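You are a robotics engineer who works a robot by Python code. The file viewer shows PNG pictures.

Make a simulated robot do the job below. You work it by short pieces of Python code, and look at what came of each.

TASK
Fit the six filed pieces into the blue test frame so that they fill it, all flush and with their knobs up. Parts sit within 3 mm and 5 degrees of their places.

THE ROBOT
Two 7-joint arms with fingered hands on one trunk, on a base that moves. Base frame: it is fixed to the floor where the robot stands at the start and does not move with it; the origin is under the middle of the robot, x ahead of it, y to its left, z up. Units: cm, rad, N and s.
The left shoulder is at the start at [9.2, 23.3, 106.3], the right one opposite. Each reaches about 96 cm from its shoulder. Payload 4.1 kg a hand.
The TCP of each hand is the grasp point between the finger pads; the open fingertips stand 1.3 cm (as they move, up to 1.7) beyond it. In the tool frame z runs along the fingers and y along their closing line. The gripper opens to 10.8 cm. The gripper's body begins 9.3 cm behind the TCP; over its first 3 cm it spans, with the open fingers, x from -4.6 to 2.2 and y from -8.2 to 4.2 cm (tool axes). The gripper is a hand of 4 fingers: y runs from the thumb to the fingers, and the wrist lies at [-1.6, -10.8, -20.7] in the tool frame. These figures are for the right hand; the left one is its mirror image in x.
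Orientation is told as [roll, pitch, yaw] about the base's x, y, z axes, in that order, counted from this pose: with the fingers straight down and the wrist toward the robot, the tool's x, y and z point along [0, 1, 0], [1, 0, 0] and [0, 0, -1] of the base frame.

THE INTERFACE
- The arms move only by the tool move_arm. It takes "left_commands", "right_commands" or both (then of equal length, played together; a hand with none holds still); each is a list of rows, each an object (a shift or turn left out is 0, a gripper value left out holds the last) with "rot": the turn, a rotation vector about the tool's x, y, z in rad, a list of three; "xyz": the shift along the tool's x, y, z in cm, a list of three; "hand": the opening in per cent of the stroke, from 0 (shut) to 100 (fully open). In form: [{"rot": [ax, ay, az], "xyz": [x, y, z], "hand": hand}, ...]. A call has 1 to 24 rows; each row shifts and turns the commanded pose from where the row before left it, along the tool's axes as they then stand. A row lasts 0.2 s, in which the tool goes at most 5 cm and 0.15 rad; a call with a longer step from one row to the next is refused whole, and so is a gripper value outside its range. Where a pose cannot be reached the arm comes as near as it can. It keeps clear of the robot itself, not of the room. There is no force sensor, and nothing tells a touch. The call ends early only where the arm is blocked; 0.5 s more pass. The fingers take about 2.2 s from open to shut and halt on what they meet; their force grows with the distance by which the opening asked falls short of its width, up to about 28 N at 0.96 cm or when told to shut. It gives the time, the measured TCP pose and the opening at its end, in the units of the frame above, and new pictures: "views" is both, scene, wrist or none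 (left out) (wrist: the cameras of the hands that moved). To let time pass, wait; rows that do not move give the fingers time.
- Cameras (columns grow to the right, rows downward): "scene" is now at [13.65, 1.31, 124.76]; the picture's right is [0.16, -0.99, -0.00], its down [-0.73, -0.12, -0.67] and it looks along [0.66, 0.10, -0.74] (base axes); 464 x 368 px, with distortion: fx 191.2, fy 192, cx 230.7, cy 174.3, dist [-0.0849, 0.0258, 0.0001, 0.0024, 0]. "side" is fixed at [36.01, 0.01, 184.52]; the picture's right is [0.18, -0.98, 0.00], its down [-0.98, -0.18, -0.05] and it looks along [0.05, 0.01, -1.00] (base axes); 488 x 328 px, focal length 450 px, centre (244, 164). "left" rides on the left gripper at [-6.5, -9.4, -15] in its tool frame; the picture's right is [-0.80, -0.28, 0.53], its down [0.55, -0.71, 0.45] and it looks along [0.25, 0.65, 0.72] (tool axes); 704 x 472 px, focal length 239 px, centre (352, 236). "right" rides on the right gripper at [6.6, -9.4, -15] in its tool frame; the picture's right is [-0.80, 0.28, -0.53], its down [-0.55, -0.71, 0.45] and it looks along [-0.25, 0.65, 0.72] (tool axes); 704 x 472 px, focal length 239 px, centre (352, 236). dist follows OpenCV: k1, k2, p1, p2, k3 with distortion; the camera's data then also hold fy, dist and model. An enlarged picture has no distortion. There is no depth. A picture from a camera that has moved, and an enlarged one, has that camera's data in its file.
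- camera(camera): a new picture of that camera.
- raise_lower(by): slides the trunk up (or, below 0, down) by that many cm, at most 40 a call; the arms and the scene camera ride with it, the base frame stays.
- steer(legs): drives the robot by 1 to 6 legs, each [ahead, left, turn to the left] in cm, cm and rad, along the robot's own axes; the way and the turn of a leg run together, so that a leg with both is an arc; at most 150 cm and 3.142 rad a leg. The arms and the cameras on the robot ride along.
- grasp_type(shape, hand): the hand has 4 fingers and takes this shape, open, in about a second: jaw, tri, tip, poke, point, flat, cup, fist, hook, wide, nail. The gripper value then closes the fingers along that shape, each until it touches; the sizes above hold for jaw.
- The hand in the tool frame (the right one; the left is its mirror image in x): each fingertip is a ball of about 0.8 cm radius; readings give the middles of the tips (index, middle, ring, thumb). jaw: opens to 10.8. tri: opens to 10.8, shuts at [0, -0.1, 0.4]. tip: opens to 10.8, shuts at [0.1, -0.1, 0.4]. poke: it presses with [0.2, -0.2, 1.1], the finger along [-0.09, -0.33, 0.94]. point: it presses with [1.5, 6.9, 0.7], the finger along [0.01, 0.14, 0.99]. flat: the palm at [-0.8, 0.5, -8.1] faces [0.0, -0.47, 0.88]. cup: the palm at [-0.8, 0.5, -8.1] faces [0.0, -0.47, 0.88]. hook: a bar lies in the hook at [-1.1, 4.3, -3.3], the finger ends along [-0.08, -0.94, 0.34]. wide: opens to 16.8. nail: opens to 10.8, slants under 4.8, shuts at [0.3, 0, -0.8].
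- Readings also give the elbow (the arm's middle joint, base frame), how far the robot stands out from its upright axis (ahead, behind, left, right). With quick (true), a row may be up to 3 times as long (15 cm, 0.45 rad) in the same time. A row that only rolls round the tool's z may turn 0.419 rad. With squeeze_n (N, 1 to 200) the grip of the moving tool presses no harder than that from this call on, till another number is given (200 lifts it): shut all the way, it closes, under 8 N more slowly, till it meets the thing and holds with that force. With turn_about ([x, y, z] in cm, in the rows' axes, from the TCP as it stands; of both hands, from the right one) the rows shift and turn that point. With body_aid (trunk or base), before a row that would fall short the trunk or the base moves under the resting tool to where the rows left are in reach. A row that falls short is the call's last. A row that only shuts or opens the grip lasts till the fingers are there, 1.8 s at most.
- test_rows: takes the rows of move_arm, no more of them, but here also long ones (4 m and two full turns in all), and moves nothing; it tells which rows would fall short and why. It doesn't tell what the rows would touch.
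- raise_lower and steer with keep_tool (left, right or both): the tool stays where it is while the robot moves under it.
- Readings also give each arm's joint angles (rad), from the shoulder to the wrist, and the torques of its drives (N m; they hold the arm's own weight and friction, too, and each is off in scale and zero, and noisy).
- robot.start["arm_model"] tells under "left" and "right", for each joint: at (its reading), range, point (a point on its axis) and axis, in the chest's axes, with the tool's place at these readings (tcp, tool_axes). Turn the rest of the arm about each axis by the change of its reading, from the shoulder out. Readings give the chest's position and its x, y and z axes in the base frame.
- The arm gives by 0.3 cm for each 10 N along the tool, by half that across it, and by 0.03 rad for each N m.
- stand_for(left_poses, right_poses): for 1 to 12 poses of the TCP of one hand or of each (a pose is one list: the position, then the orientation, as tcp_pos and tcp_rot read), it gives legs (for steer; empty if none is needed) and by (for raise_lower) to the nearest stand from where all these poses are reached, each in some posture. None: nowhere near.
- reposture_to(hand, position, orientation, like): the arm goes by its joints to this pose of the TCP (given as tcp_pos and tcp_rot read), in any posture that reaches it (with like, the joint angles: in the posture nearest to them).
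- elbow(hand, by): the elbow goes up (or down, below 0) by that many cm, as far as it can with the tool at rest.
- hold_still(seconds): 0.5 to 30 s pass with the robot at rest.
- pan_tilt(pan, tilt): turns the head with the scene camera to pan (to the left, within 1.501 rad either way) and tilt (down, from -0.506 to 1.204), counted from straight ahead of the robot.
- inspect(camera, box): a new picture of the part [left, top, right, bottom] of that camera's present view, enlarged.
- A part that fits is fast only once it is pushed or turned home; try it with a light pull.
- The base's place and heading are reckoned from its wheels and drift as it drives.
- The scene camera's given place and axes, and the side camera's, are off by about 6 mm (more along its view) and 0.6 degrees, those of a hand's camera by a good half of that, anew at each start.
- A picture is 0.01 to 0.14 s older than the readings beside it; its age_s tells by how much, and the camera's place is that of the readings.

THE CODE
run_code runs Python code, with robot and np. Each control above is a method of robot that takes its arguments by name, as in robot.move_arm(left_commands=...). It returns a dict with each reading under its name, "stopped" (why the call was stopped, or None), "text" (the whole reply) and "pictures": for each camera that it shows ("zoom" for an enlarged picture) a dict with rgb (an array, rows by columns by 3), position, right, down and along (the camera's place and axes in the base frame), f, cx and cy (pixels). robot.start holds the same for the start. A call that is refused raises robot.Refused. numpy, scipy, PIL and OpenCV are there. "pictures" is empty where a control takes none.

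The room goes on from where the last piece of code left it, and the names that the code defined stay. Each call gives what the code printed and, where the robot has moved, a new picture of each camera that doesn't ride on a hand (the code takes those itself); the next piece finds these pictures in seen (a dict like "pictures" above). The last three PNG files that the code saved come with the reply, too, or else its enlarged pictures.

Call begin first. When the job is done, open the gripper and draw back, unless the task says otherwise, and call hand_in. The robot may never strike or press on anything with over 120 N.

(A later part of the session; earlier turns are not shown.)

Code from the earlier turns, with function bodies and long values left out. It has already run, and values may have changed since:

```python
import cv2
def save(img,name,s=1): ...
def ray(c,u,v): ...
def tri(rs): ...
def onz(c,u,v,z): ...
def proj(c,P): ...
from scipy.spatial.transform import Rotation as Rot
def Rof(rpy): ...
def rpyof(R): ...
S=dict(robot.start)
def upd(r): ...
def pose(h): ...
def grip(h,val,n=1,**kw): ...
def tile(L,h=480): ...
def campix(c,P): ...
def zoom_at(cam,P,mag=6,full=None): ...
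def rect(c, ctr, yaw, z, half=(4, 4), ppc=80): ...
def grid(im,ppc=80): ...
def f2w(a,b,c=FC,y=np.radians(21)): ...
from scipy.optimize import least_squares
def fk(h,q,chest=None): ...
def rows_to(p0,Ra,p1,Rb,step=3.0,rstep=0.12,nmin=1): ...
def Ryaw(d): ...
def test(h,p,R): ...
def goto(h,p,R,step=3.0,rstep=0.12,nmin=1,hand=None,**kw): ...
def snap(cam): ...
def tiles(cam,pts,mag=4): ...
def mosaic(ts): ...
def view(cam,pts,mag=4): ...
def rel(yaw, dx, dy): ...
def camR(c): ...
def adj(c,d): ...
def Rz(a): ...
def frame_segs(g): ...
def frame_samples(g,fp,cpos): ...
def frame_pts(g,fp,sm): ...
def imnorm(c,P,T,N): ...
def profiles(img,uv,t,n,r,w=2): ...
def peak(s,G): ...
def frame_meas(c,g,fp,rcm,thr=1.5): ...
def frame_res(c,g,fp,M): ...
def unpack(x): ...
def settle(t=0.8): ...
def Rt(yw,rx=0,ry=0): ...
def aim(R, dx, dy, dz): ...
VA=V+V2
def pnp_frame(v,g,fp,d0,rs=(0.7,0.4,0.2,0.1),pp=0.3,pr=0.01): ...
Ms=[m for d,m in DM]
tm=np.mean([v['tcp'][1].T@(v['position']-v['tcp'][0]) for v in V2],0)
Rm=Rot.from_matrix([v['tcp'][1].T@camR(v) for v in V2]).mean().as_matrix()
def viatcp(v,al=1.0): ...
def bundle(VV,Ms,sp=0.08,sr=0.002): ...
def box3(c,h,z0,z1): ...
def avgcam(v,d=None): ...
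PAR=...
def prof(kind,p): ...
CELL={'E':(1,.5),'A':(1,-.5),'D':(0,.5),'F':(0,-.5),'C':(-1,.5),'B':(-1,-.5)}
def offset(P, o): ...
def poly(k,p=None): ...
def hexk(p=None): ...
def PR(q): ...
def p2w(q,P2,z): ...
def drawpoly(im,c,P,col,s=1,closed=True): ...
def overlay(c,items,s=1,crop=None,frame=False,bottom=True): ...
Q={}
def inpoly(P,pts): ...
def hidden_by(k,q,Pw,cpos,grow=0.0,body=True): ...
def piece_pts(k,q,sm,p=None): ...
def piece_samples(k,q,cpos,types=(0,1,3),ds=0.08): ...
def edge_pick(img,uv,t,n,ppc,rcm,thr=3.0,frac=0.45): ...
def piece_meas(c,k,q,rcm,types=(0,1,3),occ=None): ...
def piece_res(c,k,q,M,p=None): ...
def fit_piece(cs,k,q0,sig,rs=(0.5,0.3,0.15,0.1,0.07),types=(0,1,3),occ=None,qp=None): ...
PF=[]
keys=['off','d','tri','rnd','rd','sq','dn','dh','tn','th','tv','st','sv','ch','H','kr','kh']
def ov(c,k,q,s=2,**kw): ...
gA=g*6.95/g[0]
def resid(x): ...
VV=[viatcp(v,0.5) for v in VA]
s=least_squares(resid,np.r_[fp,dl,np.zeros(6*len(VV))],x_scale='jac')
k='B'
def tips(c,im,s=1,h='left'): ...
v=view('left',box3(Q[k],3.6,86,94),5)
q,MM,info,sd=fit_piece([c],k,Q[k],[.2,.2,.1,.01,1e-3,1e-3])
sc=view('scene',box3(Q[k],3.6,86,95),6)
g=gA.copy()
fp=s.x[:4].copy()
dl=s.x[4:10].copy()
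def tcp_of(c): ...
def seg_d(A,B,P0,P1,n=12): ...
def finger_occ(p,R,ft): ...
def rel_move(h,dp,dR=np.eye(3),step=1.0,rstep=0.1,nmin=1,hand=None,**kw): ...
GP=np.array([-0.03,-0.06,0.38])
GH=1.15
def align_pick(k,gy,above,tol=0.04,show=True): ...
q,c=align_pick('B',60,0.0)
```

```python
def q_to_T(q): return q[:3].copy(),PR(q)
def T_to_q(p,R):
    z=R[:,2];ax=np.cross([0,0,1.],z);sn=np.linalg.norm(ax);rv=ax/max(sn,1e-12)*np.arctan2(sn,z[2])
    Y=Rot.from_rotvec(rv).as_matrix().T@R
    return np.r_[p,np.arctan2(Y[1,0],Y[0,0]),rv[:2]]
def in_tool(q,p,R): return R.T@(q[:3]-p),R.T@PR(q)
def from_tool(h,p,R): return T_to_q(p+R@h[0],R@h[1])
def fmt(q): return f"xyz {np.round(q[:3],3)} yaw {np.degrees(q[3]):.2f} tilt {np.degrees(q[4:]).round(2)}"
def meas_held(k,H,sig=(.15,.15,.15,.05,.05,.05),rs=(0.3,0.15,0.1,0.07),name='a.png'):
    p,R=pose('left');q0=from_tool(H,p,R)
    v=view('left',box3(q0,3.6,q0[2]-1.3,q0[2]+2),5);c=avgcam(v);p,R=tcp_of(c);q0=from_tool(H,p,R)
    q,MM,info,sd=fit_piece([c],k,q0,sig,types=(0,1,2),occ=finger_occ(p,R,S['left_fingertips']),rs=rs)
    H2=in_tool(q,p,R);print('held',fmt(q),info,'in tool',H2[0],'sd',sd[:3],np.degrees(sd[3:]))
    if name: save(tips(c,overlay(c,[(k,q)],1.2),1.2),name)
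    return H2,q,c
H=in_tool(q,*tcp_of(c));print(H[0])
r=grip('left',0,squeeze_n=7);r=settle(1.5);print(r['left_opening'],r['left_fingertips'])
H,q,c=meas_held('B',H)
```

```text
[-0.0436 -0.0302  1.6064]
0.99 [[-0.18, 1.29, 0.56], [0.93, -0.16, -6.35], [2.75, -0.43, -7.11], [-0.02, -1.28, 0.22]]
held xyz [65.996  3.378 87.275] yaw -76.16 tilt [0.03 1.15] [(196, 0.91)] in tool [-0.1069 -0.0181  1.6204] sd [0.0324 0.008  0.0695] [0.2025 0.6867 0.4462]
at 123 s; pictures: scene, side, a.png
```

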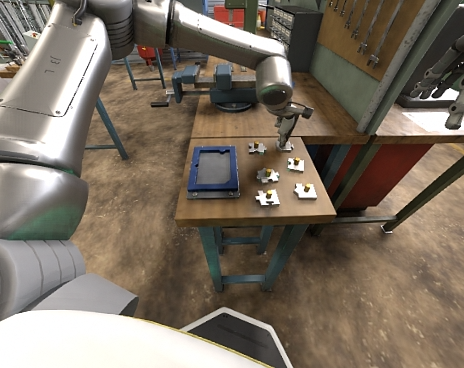

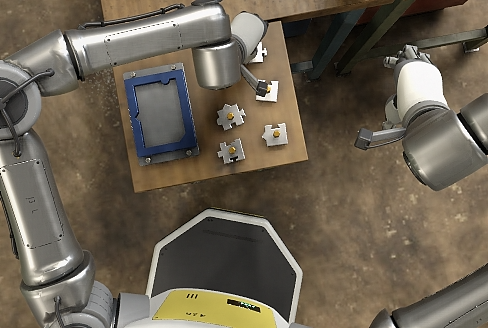

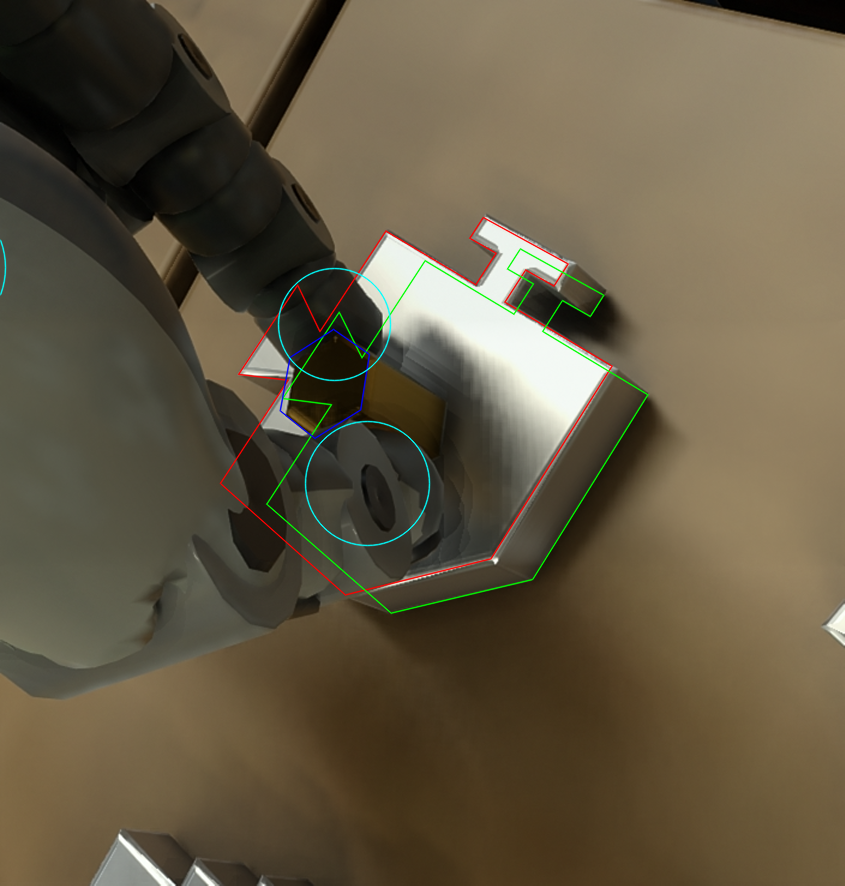

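```python
r=grip('left',0,squeeze_n=12);r=settle(0.8);print(r['left_opening'],r['left_fingertips'])
H,q,c=meas_held('B',H,name=None)
rel_move('left',[0,0,1.0],step=0.4);r=settle(0.8);print(r['left_opening'],r['left_fingertips'])
H,q,c=meas_held('B',H,name=None)
rel_move('left',[0,0,4.0],step=1);r=settle(2);print(r['left_opening'],r['left_fingertips'])
H,q,c=meas_held('B',H)
sc=view('scene',box3(q,3.6,q[2]-2,q[2]+4),6);save(sc['rgb'],'b.png',2)
```

```text
1.0 [[-0.16, 1.35, 0.42], [0.96, -0.35, -6.34], [2.71, -0.54, -7.05], [-0.02, -1.28, 0.22]]
held xyz [66.006  3.316 87.248] yaw -75.80 tilt [-0.27  1.38] [(198, 0.93)] in tool [-0.1333  0.0024  1.6507] sd [0.0298 0.0077 0.0622] [0.2102 0.6681 0.3863]
0.01 [[-0.39, 0.59, 0.29], [1.0, -0.38, -5.78], [2.71, -0.64, -6.72], [-0.21, -0.42, 0.29]]
held xyz [65.819  3.37  88.003] yaw -71.40 tilt [ 0.55 -1.66] [(62, 0.73)] in tool [-0.2681 -0.1414  1.7944] sd [0.0485 0.0147 0.116 ] [0.8048 1.5383 1.1507]
0.01 [[-0.39, 0.59, 0.29], [1.07, -0.27, -6.33], [2.66, -0.56, -7.1], [-0.21, -0.42, 0.29]]
held xyz [65.6    3.328 92.044] yaw -70.61 tilt [-0.02 -6.29] [(39, 0.51)] in tool [-0.3559 -0.3429  1.7839] sd [0.052  0.0397 0.1189] [1.6244 1.6754 0.9274]
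at 130 s; pictures: scene, side, a.png, b.png
```

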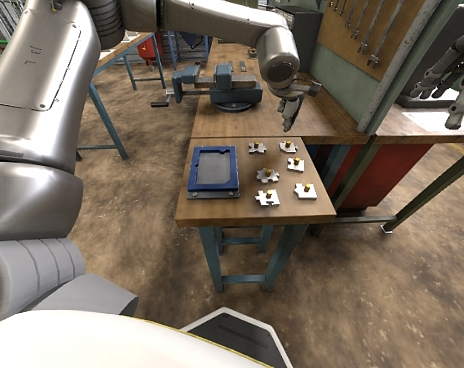

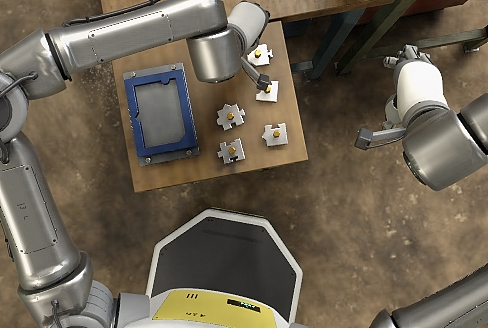

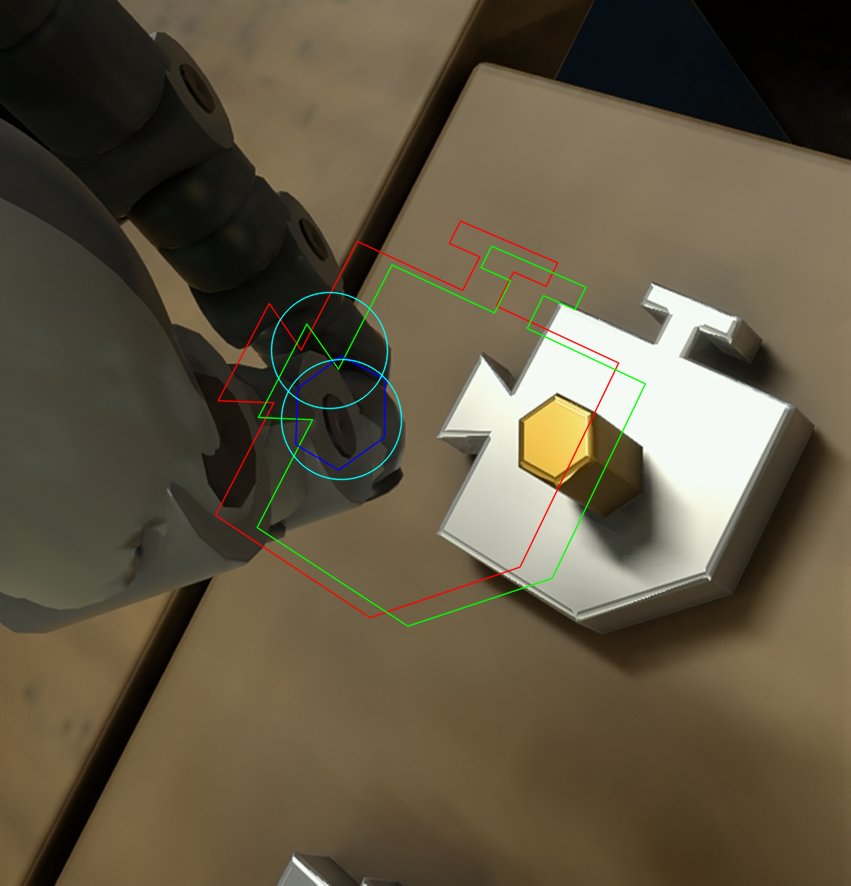

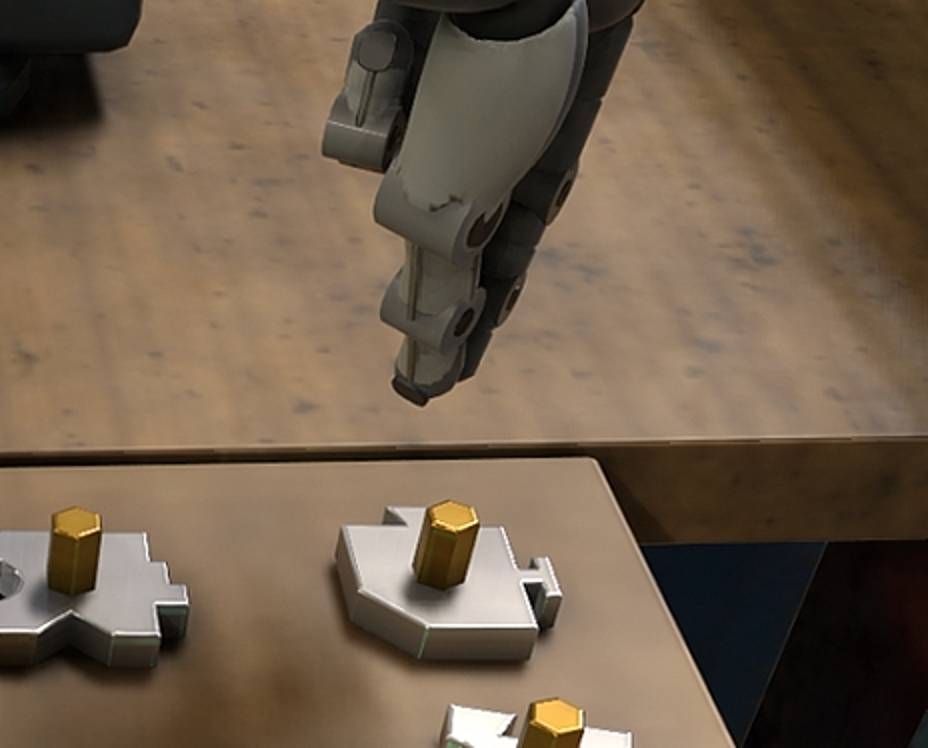

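```python
rel_move('left',[0,0,3],step=1.5)
upd(robot.grasp_type(shape='tri',hand='left'));grip('left',28);settle(0.6)
print(S['left_fingertips'],pose('left')[0])
def refind(k,dxy=(0,0),dyaw=0,rs=(0.8,0.5,0.3,0.15,0.1,0.07)):
    v=view('left',box3(Q[k],4.5,86,89.5),4);c=avgcam(v);p,R=tcp_of(c);occ=finger_occ(p,R,S['left_fingertips'])
    q0=Q[k].copy();q0[:2]+=dxy;q0[3]+=np.radians(dyaw)
    q,MM,info,sd=fit_piece([c],k,q0,[1,1,.04,.2,1e-3,1e-3],types=(0,1,3),occ=occ,rs=rs)
    print(k,fmt(q),info);save(overlay(c,[(k,q)],1.5),'a.png');return q
q=refind('B',(-0.2,-0.9),5)
```

```text
[[-0.91, 2.38, 0.52], [0.98, 2.21, 0.37], [2.69, -0.69, -5.96], [0.1, -2.33, 0.3]] [66.25  3.56 96.8 ]
B xyz [65.638  2.109 87.269] yaw -71.24 tilt [-0.  0.] [(296, 0.88)]
at 134 s; pictures: scene, side, a.png
```

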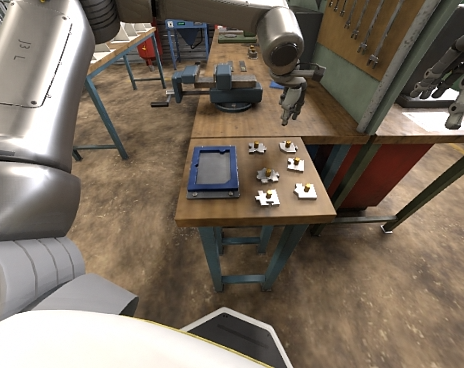

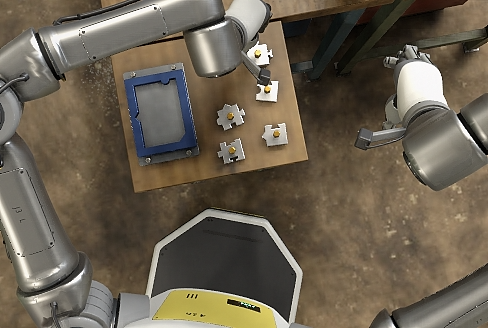

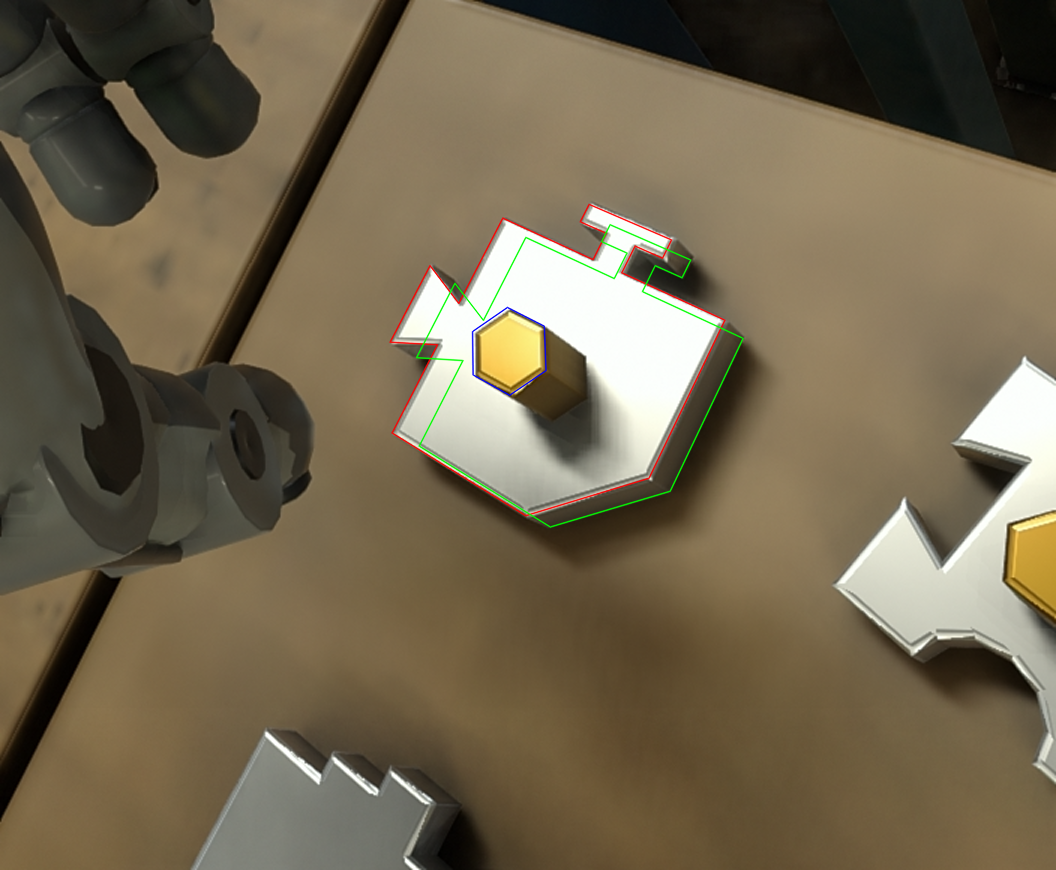

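```python
Q['B']=q
def finger_occ(p,R,ft):
    ft=np.array(ft);I=ft[0];M=ft[1];T=ft[3]
    caps=[(I,I+[-.1,1.0,-2.2],1.0),(I+[-.1,1.0,-2.2],[-1.0,3.4,-6],1.15),(T,T+[-.2,-.9,-2.0],1.05),(T+[-.2,-.9,-2.0],T+[-.3,-1.7,-4.3],1.3),(T+[-.3,-1.7,-4.3],[-.7,-3.6,-9],2.0),([-.5,-2,-7],[.5,-5,-13],3.0),([1.8,1.5,-4.5],[1.5,2,-9],2.2)]
    if M[2]>-2: caps+=[(M,M+[0,1.0,-2.2],1.0),(M+[0,1.0,-2.2],[1.0,3.4,-6],1.15)]
    def occ(c,P):
        o=np.zeros(len(P),bool);B=np.tile(c['position'],(len(P),1))
        for a,b,r in caps: o|=seg_d(P,B,p+R@np.array(a),p+R@np.array(b))<r
        return o
    return occ
GP=np.array([-0.03,0.06,0.38]);GH=1.1
goto('left',[*Q['B'][:2],92],Ryaw(np.degrees(Q['B'][3])+60),step=1.5)
q,c=align_pick('B',60,2.2,0.1)
q,c=align_pick('B',60,0.0)
H=in_tool(q,*tcp_of(c));print(H[0])
r=grip('left',0,squeeze_n=7)
for i in range(3):
    r=settle(1.0);print(r['left_opening'],r['left_fingertips'])
    H,q,c=meas_held('B',H)
```

```text
piece [65.5629  2.0716 87.2236] -71.13 [(267, 0.89)] err [-0.0089 -0.0959 -1.0379] [-0.0582 -0.4386  0.21  ]
piece [65.5516  2.0588 87.2371] -71.02 [(225, 0.92)] err [0.0304 0.1287 0.0233] [ 0.1119  0.0001 -0.2566]
piece [65.6334  2.1025 87.2411] -71.11 [(232, 0.94)] err [-0.0054  0.0172 -0.0789] [0.0006 0.0737 0.2281]
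piece [65.6347  2.1005 87.2435] -71.13 [(232, 0.91)] err [-0.0044  0.0203 -2.2817] [0.0016 0.0753 0.2082]
piece [65.6007  2.0544 87.2807] -71.64 [(154, 0.89)] err [ 0.0366 -0.0328 -0.0105] [-0.0095  0.0757 -0.2953]
[-0.0559  0.1003  1.4906]
0.41 [[-1.03, 0.99, 0.51], [0.96, 0.91, 0.41], [2.68, -0.64, -6.92], [0.04, -1.32, 0.33]]
held xyz [65.489  2.041 87.338] yaw -70.82 tilt [-0.72  0.68] [(170, 0.92)] in tool [-0.1     0.009   1.4438] sd [0.0332 0.0097 0.0712] [0.2855 0.7642 0.4579]
0.39 [[-1.03, 0.99, 0.51], [0.96, 0.91, 0.41], [2.67, -0.53, -6.87], [0.03, -1.24, 0.43]]
held xyz [65.479  2.033 87.367] yaw -70.74 tilt [-0.29  0.67] [(166, 0.89)] in tool [-0.1044 -0.001   1.4151] sd [0.0333 0.0098 0.0721] [0.2968 0.8069 0.4866]
0.42 [[-1.03, 0.99, 0.51], [0.96, 0.91, 0.41], [2.67, -0.53, -6.87], [-0.06, -1.34, 0.29]]
held xyz [65.474  2.031 87.384] yaw -70.76 tilt [-0.23  0.69] [(164, 0.9)] in tool [-0.108  -0.0053  1.3974] sd [0.0335 0.0098 0.0723] [0.2973 0.8122 0.4883]
at 146 s; pictures: scene, side, a.png
```

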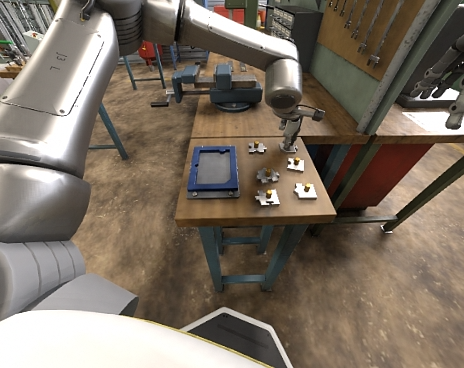

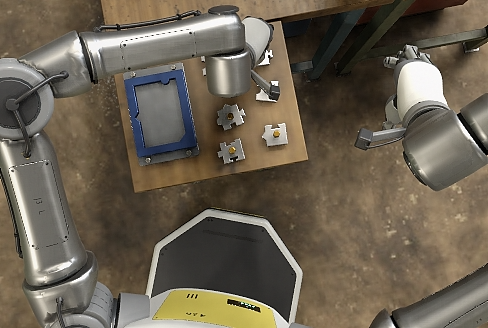

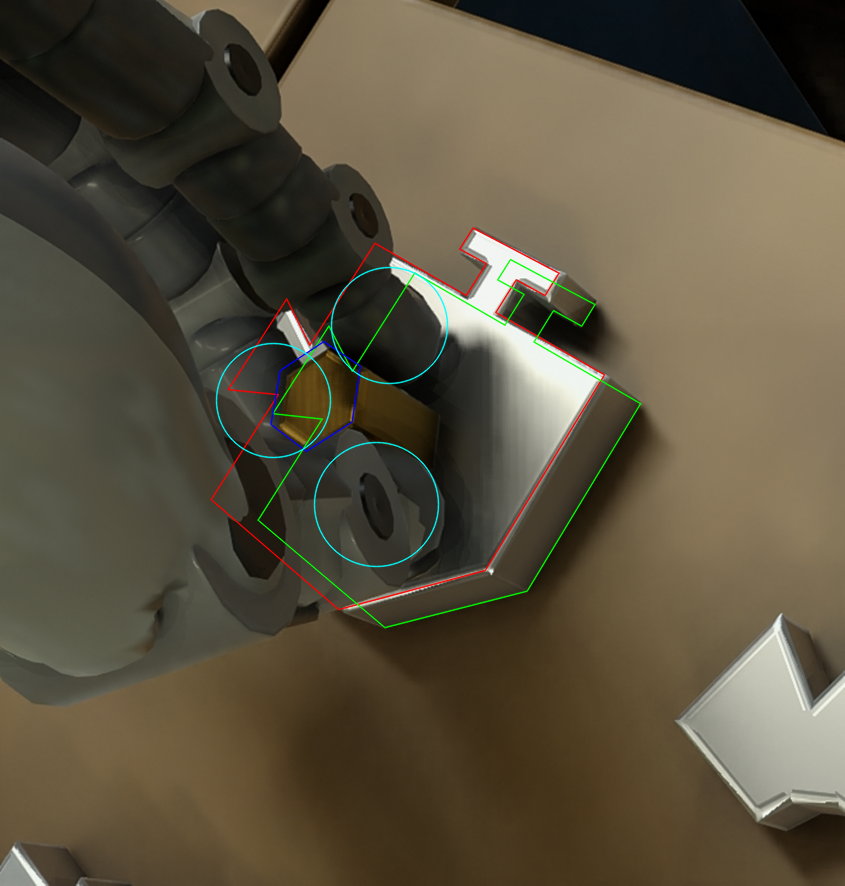

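```python
H0=H
rel_move('left',[0,0,0.6],step=0.2)
for i in range(3):
    r=settle(1.5);print(r['left_opening'],r['left_fingertips'])
    H,q,c=meas_held('B',H0)
sc=view('scene',box3(q,3.6,q[2]-2,q[2]+4),6);save(sc['rgb'],'b.png',2)
```

```text
0.35 [[-0.99, 1.06, 0.5], [1.01, 0.8, 0.36], [2.66, -0.44, -7.04], [-0.05, -1.23, 0.25]]
held xyz [65.498  1.986 87.784] yaw -71.67 tilt [1.43 4.68] [(173, 0.91)] in tool [-0.1274 -0.0104  1.438 ] sd [0.0345 0.0106 0.0765] [0.2895 0.7939 0.4438]
0.34 [[-0.99, 1.06, 0.5], [0.98, 0.87, 0.4], [2.66, -0.44, -7.04], [-0.05, -1.23, 0.25]]
held xyz [65.481  1.967 87.781] yaw -72.43 tilt [0.87 5.61] [(177, 0.9)] in tool [-0.149  -0.0237  1.4407] sd [0.0339 0.0103 0.0755] [0.2879 0.7703 0.4306]
0.34 [[-0.99, 1.06, 0.5], [0.98, 0.87, 0.4], [2.66, -0.44, -7.04], [-0.05, -1.23, 0.25]]
held xyz [65.481  1.968 87.779] yaw -72.45 tilt [0.83 5.57] [(177, 0.9)] in tool [-0.1485 -0.0244  1.4429] sd [0.0339 0.0104 0.0756] [0.2906 0.7712 0.4332]
at 151 s; pictures: scene, side, a.png, b.png
```

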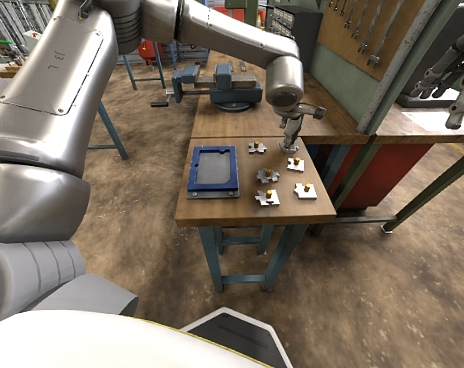

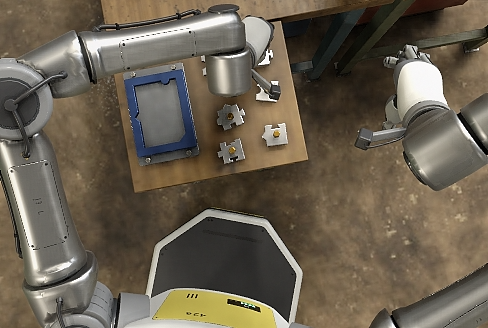

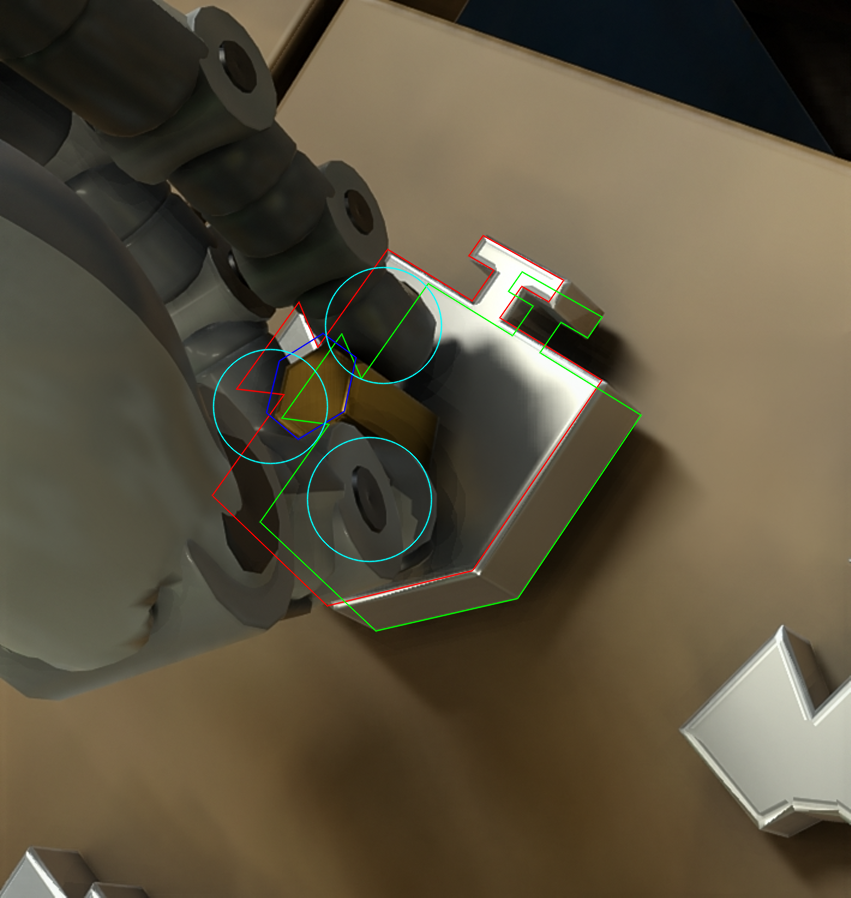

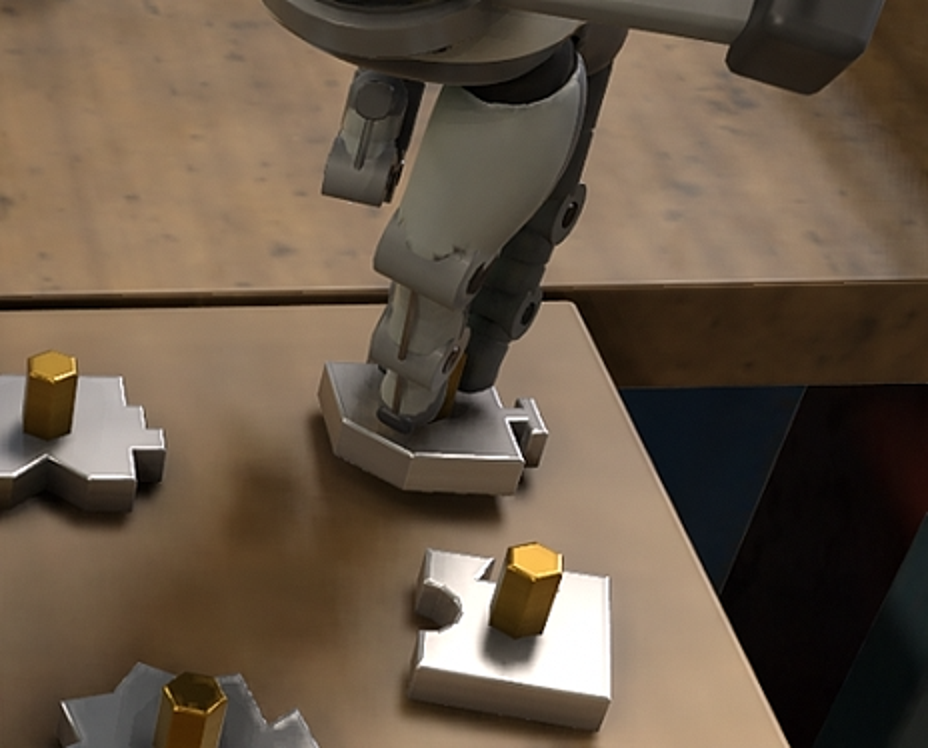

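```python
def cellq(k,dz=0,da=0,db=0,dy=0):
    a,b=np.array(CELL[k])*4.6+[da,db]
    return np.r_[Rz(fp[3])@[a,b,dz]+fp[:3],fp[3]+np.radians(dy),0,0]
def tool_for(qt,H):
    R=PR(qt)@H[1].T;return qt[:3]-R@H[0],R
rel_move('left',[0,0,5],step=0.8);r=settle(1);print(r['left_opening'],r['left_fingertips'])
H,q,c=meas_held('B',H)
if r['left_opening']>0.2:
    pt,Rt_=tool_for(cellq('B',5.0),H)
    goto('left',pt,Rt_,step=1.2,rstep=0.07);r=settle(1);print(r['left_opening'],r['left_fingertips'],r['left_joint angles'])
    H,q,c=meas_held('B',H)
    sc=view('scene',box3(q,6,87,q[2]+4),6);save(sc['rgb'],'b.png',2)
    save(c['full']['rgb'],'c.png',1.5)
```

```text
0.37 [[-0.91, 0.96, 0.39], [0.88, 0.86, 0.39], [2.66, -0.44, -7.04], [-0.05, -1.23, 0.25]]
held xyz [65.425  1.896 92.727] yaw -73.18 tilt [1.79 4.55] [(183, 0.8)] in tool [-0.0979  0.0177  1.5544] sd [0.036  0.0113 0.0795] [0.2344 0.7031 0.4685]
0.38 [[-0.91, 0.96, 0.39], [0.88, 0.86, 0.39], [2.66, -0.44, -7.04], [-0.05, -1.23, 0.25]] [2.264, 0.794, -2.023, 2.011, -1.244, 1.656, -0.346]
held xyz [45.579 16.599 92.994] yaw 21.09 tilt [1.31 0.37] [(185, 0.89)] in tool [-0.1394 -0.0511  1.5115] sd [0.0123 0.0432 0.0789] [0.2679 0.4755 0.7401]
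at 160 s; pictures: scene, side, a.png, b.png, c.png
```

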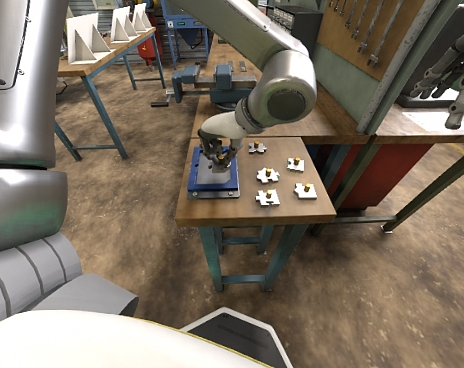

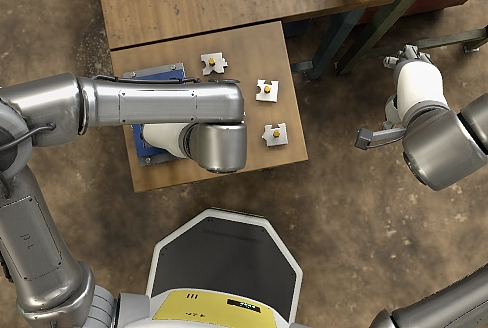

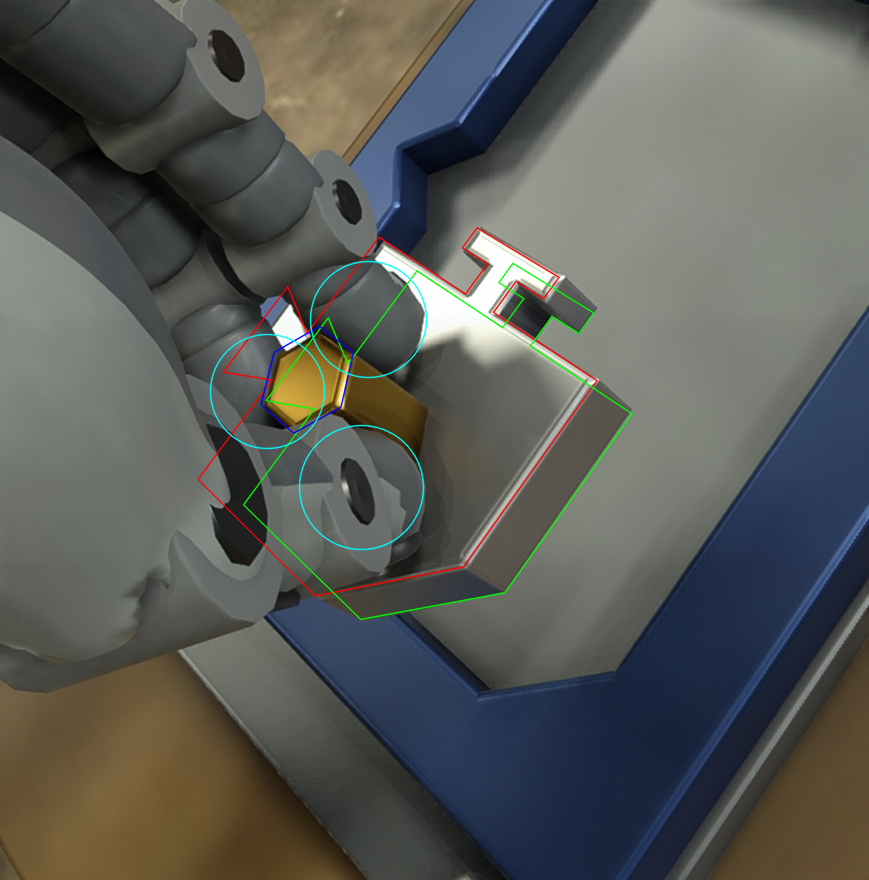

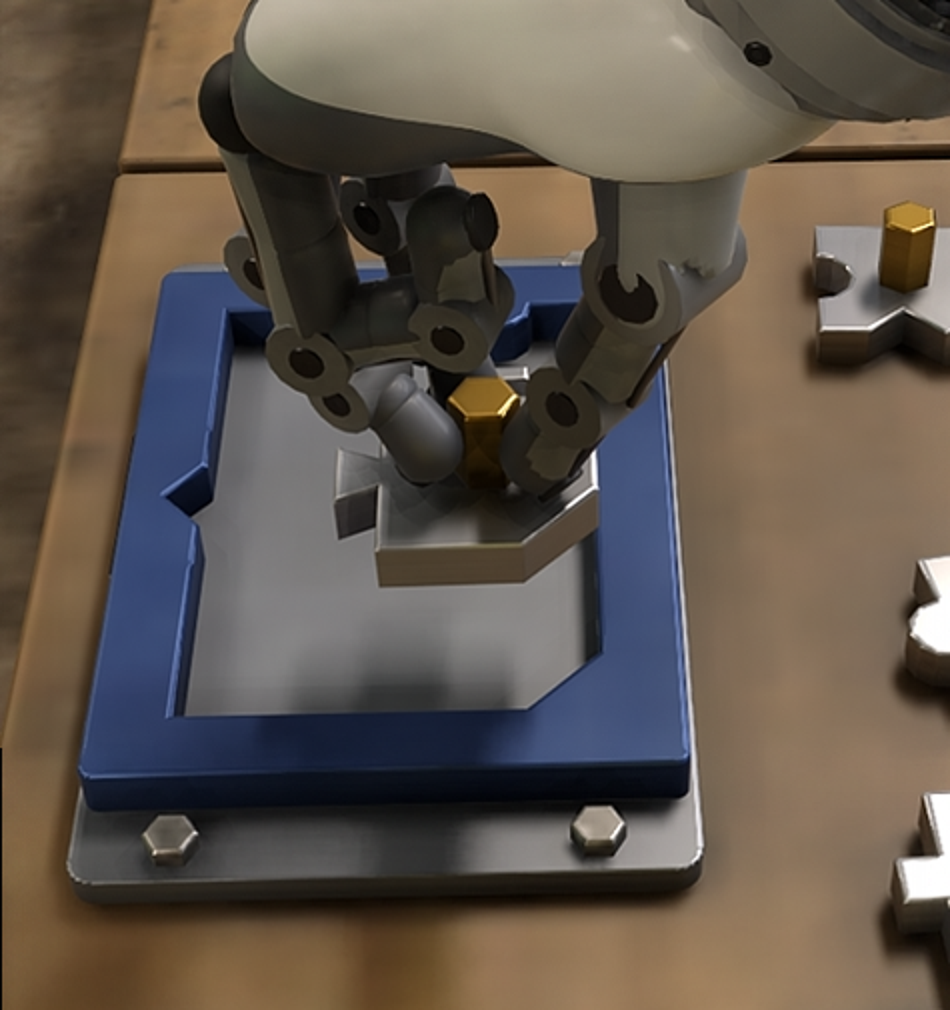

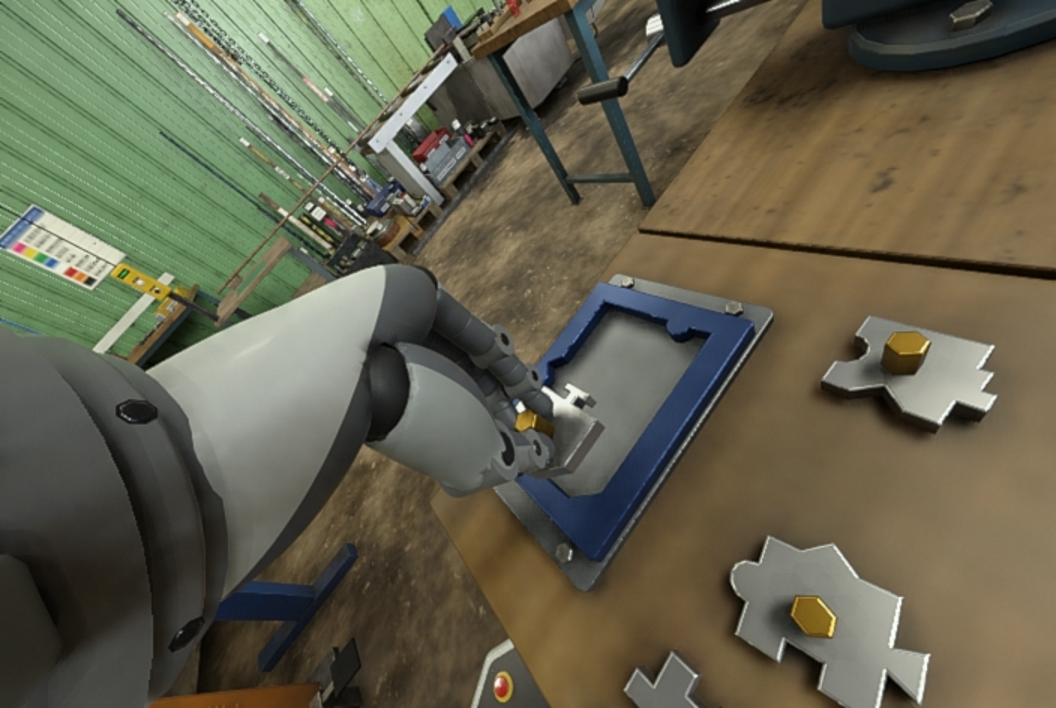

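```python
PLACED={}
DS=np.zeros(6)
def w2f(q):
    return np.r_[Rz(fp[3]).T@(q[:3]-fp[:3]),np.degrees((q[3]-fp[3]+np.pi)%(2*np.pi)-np.pi),np.degrees((Rz(fp[3]).T@[q[4],q[5],0])[:2])]
def cell_err(k,q): e=w2f(q);e[:2]-=np.array(CELL[k])*4.6;return e
def cfmt(k,q): e=cell_err(k,q);return f"{k}: da {e[0]:+.3f} db {e[1]:+.3f} dz {e[2]:+.3f} yaw {e[3]:+.2f} tilt {e[4]:+.2f} {e[5]:+.2f}"
def frame_poly():
    La,Lb,Oa,Ob,ch,tw,td=g[:7];pb=-2.3
    bump=offset(np.array([(La-0.05-v,pb+u) for u,v in prof('rnd',PAR)][::-1]+[(La+1,pb-PAR['rnd']),(La+1,pb+PAR['rnd'])]),-0.05)[:7]
    bump[0,0]=bump[-1,0]=La
    P=[(La,Lb)]+list(bump)+[(La,-Lb),(-La+ch,-Lb),(-La,-Lb+ch),(-La,Lb),(-tw,Lb),(0,Lb+td),(tw,Lb)]
    return np.array(P,float)
FPOLY=frame_poly()
def hidden_frame(P,cpos):
    L=(P-fp[:3])@Rz(fp[3]);c=(cpos-fp[:3])@Rz(fp[3]);d=c-L;d/=d[:,2:3];x=(L+d*(-0.05-L[:,2:3]))[:,:2]
    return (L[:,2]<-0.1)&~inpoly(offset(FPOLY[::-1],-0.03),x)
def hid_piece(k,q,P,cpos,grow=0.0):
    R=PR(q);L=(P-q[:3])@R;c=(cpos-q[:3])@R;d=c-L;d/=d[:,2:3];hid=np.zeros(len(L),bool)
    pl=offset(poly(k),grow);hx=offset(hexk(),0.1)
    for z in np.linspace(-PAR['H'],0,7): hid|=(z>L[:,2]+0.1)&inpoly(pl,(L+d*(z-L[:,2:3]))[:,:2])
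    for z in np.linspace(0,PAR['kh'],8): hid|=(z>L[:,2]+0.15)&inpoly(hx,(L+d*(z-L[:,2:3]))[:,:2])
    return hid
def sub(M,kp): return {a:b[kp] for a,b in M.items()}
def joint(views,d0s,dsig,objs,osig,rs,occ0,held=None):
    # views: nominal cameras, d0s: priors of their offsets; objs: {k:q}; osig: {k:sig6}
    ks=list(objs);nv=len(views);x0=np.r_[np.concatenate(d0s),np.concatenate([objs[k] for k in ks]) if ks else []]
    sig=np.r_[np.concatenate(dsig),np.concatenate([osig[k] for k in ks]) if ks else []];x=x0.copy()
    for v in views: v.setdefault('f32',v['rgb'].astype(np.float32))
    def un(x): return [adj(v,x[6*i:6*i+6]) for i,v in enumerate(views)],{k:x[6*(nv+i):6*(nv+i)+6] for i,k in enumerate(ks)}
    for rcm in rs:
        cs,qs=un(x);FM=[];PM=[]
        for c in cs:
            M=frame_meas(c,g,fp,max(rcm,0.1));P,_,_=frame_pts(g,fp,M['sm']);o=occ0(c,P)
            for k in ks: o|=hid_piece(k,qs[k],P,c['position'],0.15)
            FM.append(sub(M,~o));pm={}
            for k in ks:
                def occ(c,P,k=k):
                    o=occ0(c,P)|hidden_frame(P,c['position'])
                    for j in ks:
                        if j!=k: o|=hid_piece(j,qs[j],P,c['position'],0.1 if j==held else 0.0)
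                    return o
                pm[k]=piece_meas(c,k,qs[k],rcm if k==held else min(rcm,RPL),(0,1,2) if k==held else (0,1,2,3) if USEK else (0,1,2),occ)
            PM.append(pm)
        sc=max(0.015,rcm/6)
        def f(x):
            cs,qs=un(x);r=[]
            for c,M,pm in zip(cs,FM,PM):
                r.append(frame_res(c,g,fp,M)*np.clip(M['ppc']/45,0.5,1));r+=[piece_res(c,k,qs[k],pm[k]) for k in ks]
            r=np.concatenate(r)/sc
            return np.r_[np.sign(r)*np.sqrt(np.log1p(r*r))*0.5,(x-x0)/sig]
        s=least_squares(f,x,x_scale=np.minimum(sig,np.tile([.1,.1,.1,.01,.01,.01],len(x)//6)),max_nfev=12);x=s.x
    cs,qs=un(x);sd=np.sqrt(np.diag(np.linalg.inv(s.jac.T@s.jac)));info=[]
    fr=lambda r:f"{len(r)}/{np.mean(np.abs(r)<0.025) if len(r) else 0:.2f}"
    for c,M,pm in zip(cs,FM,PM): info.append('fr '+fr(frame_res(c,g,fp,M))+' '+' '.join(k+' '+fr(piece_res(c,k,qs[k],pm[k])) for k in ks))
    return cs,qs,[x[6*i:6*i+6] for i in range(nv)],{k:sd[6*(nv+i):6*(nv+i)+6] for i,k in enumerate(ks)},info
RPL=0.07;USEK=False
FP=np.array([[*(Rz(fp[3])@[a,b,0]+fp[:3])[:2],z] for a in(-8.8,8.8) for b in(-6.7,6.7) for z in (87,88)])
noocc=lambda c,P:np.zeros(len(P),bool)
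def grab(extra=None):
    pts=FP if extra is None else np.r_[FP,extra]
    vl=avgcam(view('left',pts,5));vs=view('scene',pts,6);return vl,vs
def measure(k,H,rs=(0.2,0.1,0.07,0.05),hs=(.08,.08,.08,.03,.03,.03),show=True):
    global DS,LAST
    q0=from_tool(H,*pose('left'));vl,vs=grab(box3(q0,3.4,q0[2]-1.2,q0[2]+1))
    p,R=tcp_of(vl);occ=finger_occ(p,R,S['left_fingertips']);q0=from_tool(H,p,R)
    ex=lambda c,P:occ(c,P)|hid_piece(k,q0,P,c['position'],0.3)
    for j in PLACED: ex=(lambda c,P,j=j,e=ex:e(c,P)|hid_piece(j,PLACED[j],P,c['position'],0.15))
    cs,_,ds,_,_=joint([vl,vs],[np.zeros(6),DS],[[.06]*3+[.0015]*3,[.1]*3+[.003]*3],{},{},(0.4,0.2),ex)
    p,R=tcp_of(cs[0]);occ=finger_occ(p,R,S['left_fingertips']);q0=from_tool(H,p,R)
    objs={k:q0,**PLACED};osig={j:[.02,.02,.01,.005,.002,.002] for j in PLACED};osig[k]=hs
    cs,qs,d2,sd,info=joint(cs,[np.zeros(6)]*2,[[.05]*3+[.0012]*3,[.08]*3+[.002]*3],objs,osig,rs,occ,held=k)
    p,R=tcp_of(cs[0]);H2=in_tool(qs[k],p,R);LAST=(cs,qs)
    print(cfmt(k,qs[k]),'| sd',sd[k][:3].round(3),np.degrees(sd[k][3:]).round(2),'| tool',H2[0].round(3),'open',S['left_opening']);
    if show:
        print('   ',info)
        q=qs[k];cr=box3(q,4.3,min(q[2]-1.2,87.5),q[2]+0.5)
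        save(overlay(cs[0],qs.items(),1.5,cr,True,),'a.png');save(overlay(cs[1],qs.items(),3,cr,True),'b.png')
    return H2,qs[k],(p,R)
vl,vs=grab()
cs,_,ds,_,info=joint([vs],[np.zeros(6)],[[.6]*3+[.012]*3],{},{},(1.2,0.8,0.4,0.2,0.1),finger_occ(*pose('left'),S['left_fingertips']));DS=ds[0];print(DS,info)
H,q,T=measure('B',H)
def move_piece(q,T,qt,step=0.5,rstep=0.05,nmin=1):
    dR=PR(qt)@PR(q).T;pt=qt[:3]+dR@(T[0]-q[:3])
    return rel_move('left',pt-T[0],dR,step,rstep,nmin)
move_piece(q,T,cellq('B',2.0,0.15,0.15));settle(0.8)
H,q,T=measure('B',H)
```

```text
[0.2492 0.071  0.1211 0.0005 0.0047 0.0086] ['fr 317/0.99 ']
B: da +0.048 db -0.054 dz +4.834 yaw +0.21 tilt +0.32 -0.57 | sd [0.009 0.011 0.017] [0.23 0.33 0.42] | tool [-0.115 -0.021  1.616] open 0.38
    ['fr 345/1.00 B 186/0.81', 'fr 317/0.99 B 204/0.99']
B: da +0.115 db +0.195 dz +2.004 yaw +0.38 tilt +0.15 +0.26 | sd [0.007 0.011 0.017] [0.22 0.33 0.43] | tool [-0.111 -0.009  1.633] open 0.39
    ['fr 323/1.00 B 182/0.80', 'fr 291/0.99 B 203/0.98']
at 163 s; pictures: scene, side, a.png, b.png
```

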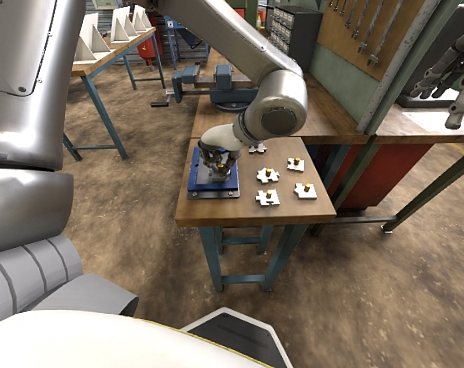

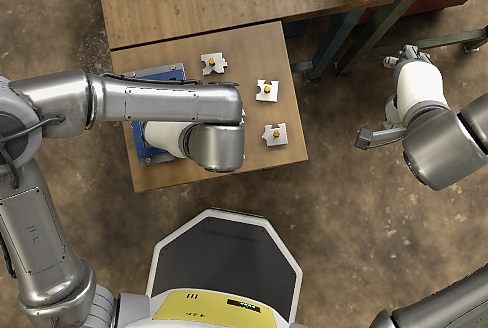

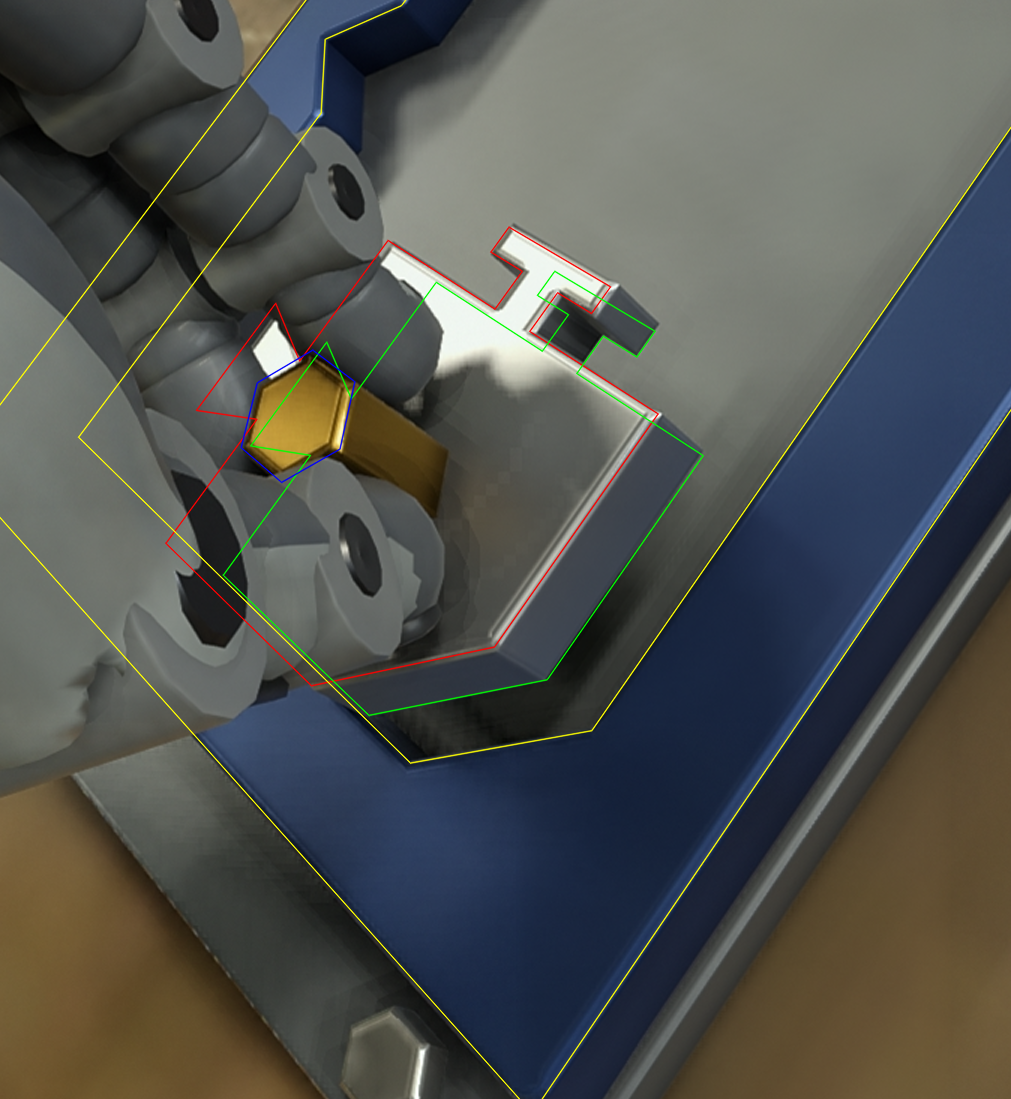

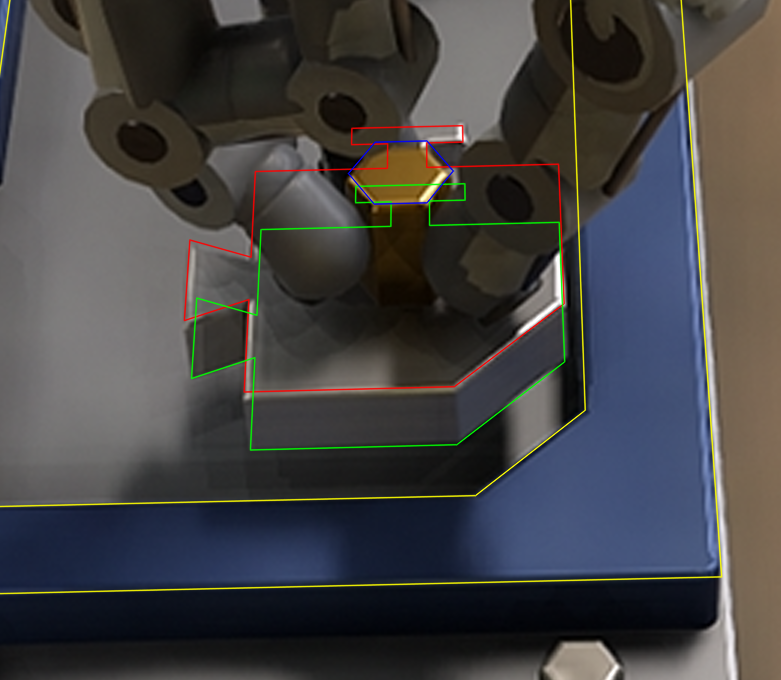

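```python
for tgt in [cellq('B',0.7,0.1,0.1),cellq('B',0.25,0.0,0.0)]:
    move_piece(q,T,tgt,step=0.25);settle(0.8)
    H,q,T=measure('B',H)
```

```text
B: da +0.088 db +0.147 dz +0.619 yaw -0.24 tilt -0.47 +0.11 | sd [0.007 0.011 0.017] [0.24 0.33 0.43] | tool [-0.142 -0.011  1.652] open 0.39
    ['fr 313/1.00 B 152/0.72', 'fr 280/1.00 B 143/0.94']
B: da +0.076 db -0.022 dz +0.186 yaw -0.12 tilt +0.29 -0.58 | sd [0.007 0.011 0.018] [0.22 0.34 0.41] | tool [-0.14   0.006  1.675] open 0.39
    ['fr 304/1.00 B 132/0.89', 'fr 280/0.99 B 143/0.93']
at 167 s; pictures: scene, side, a.png, b.png
```

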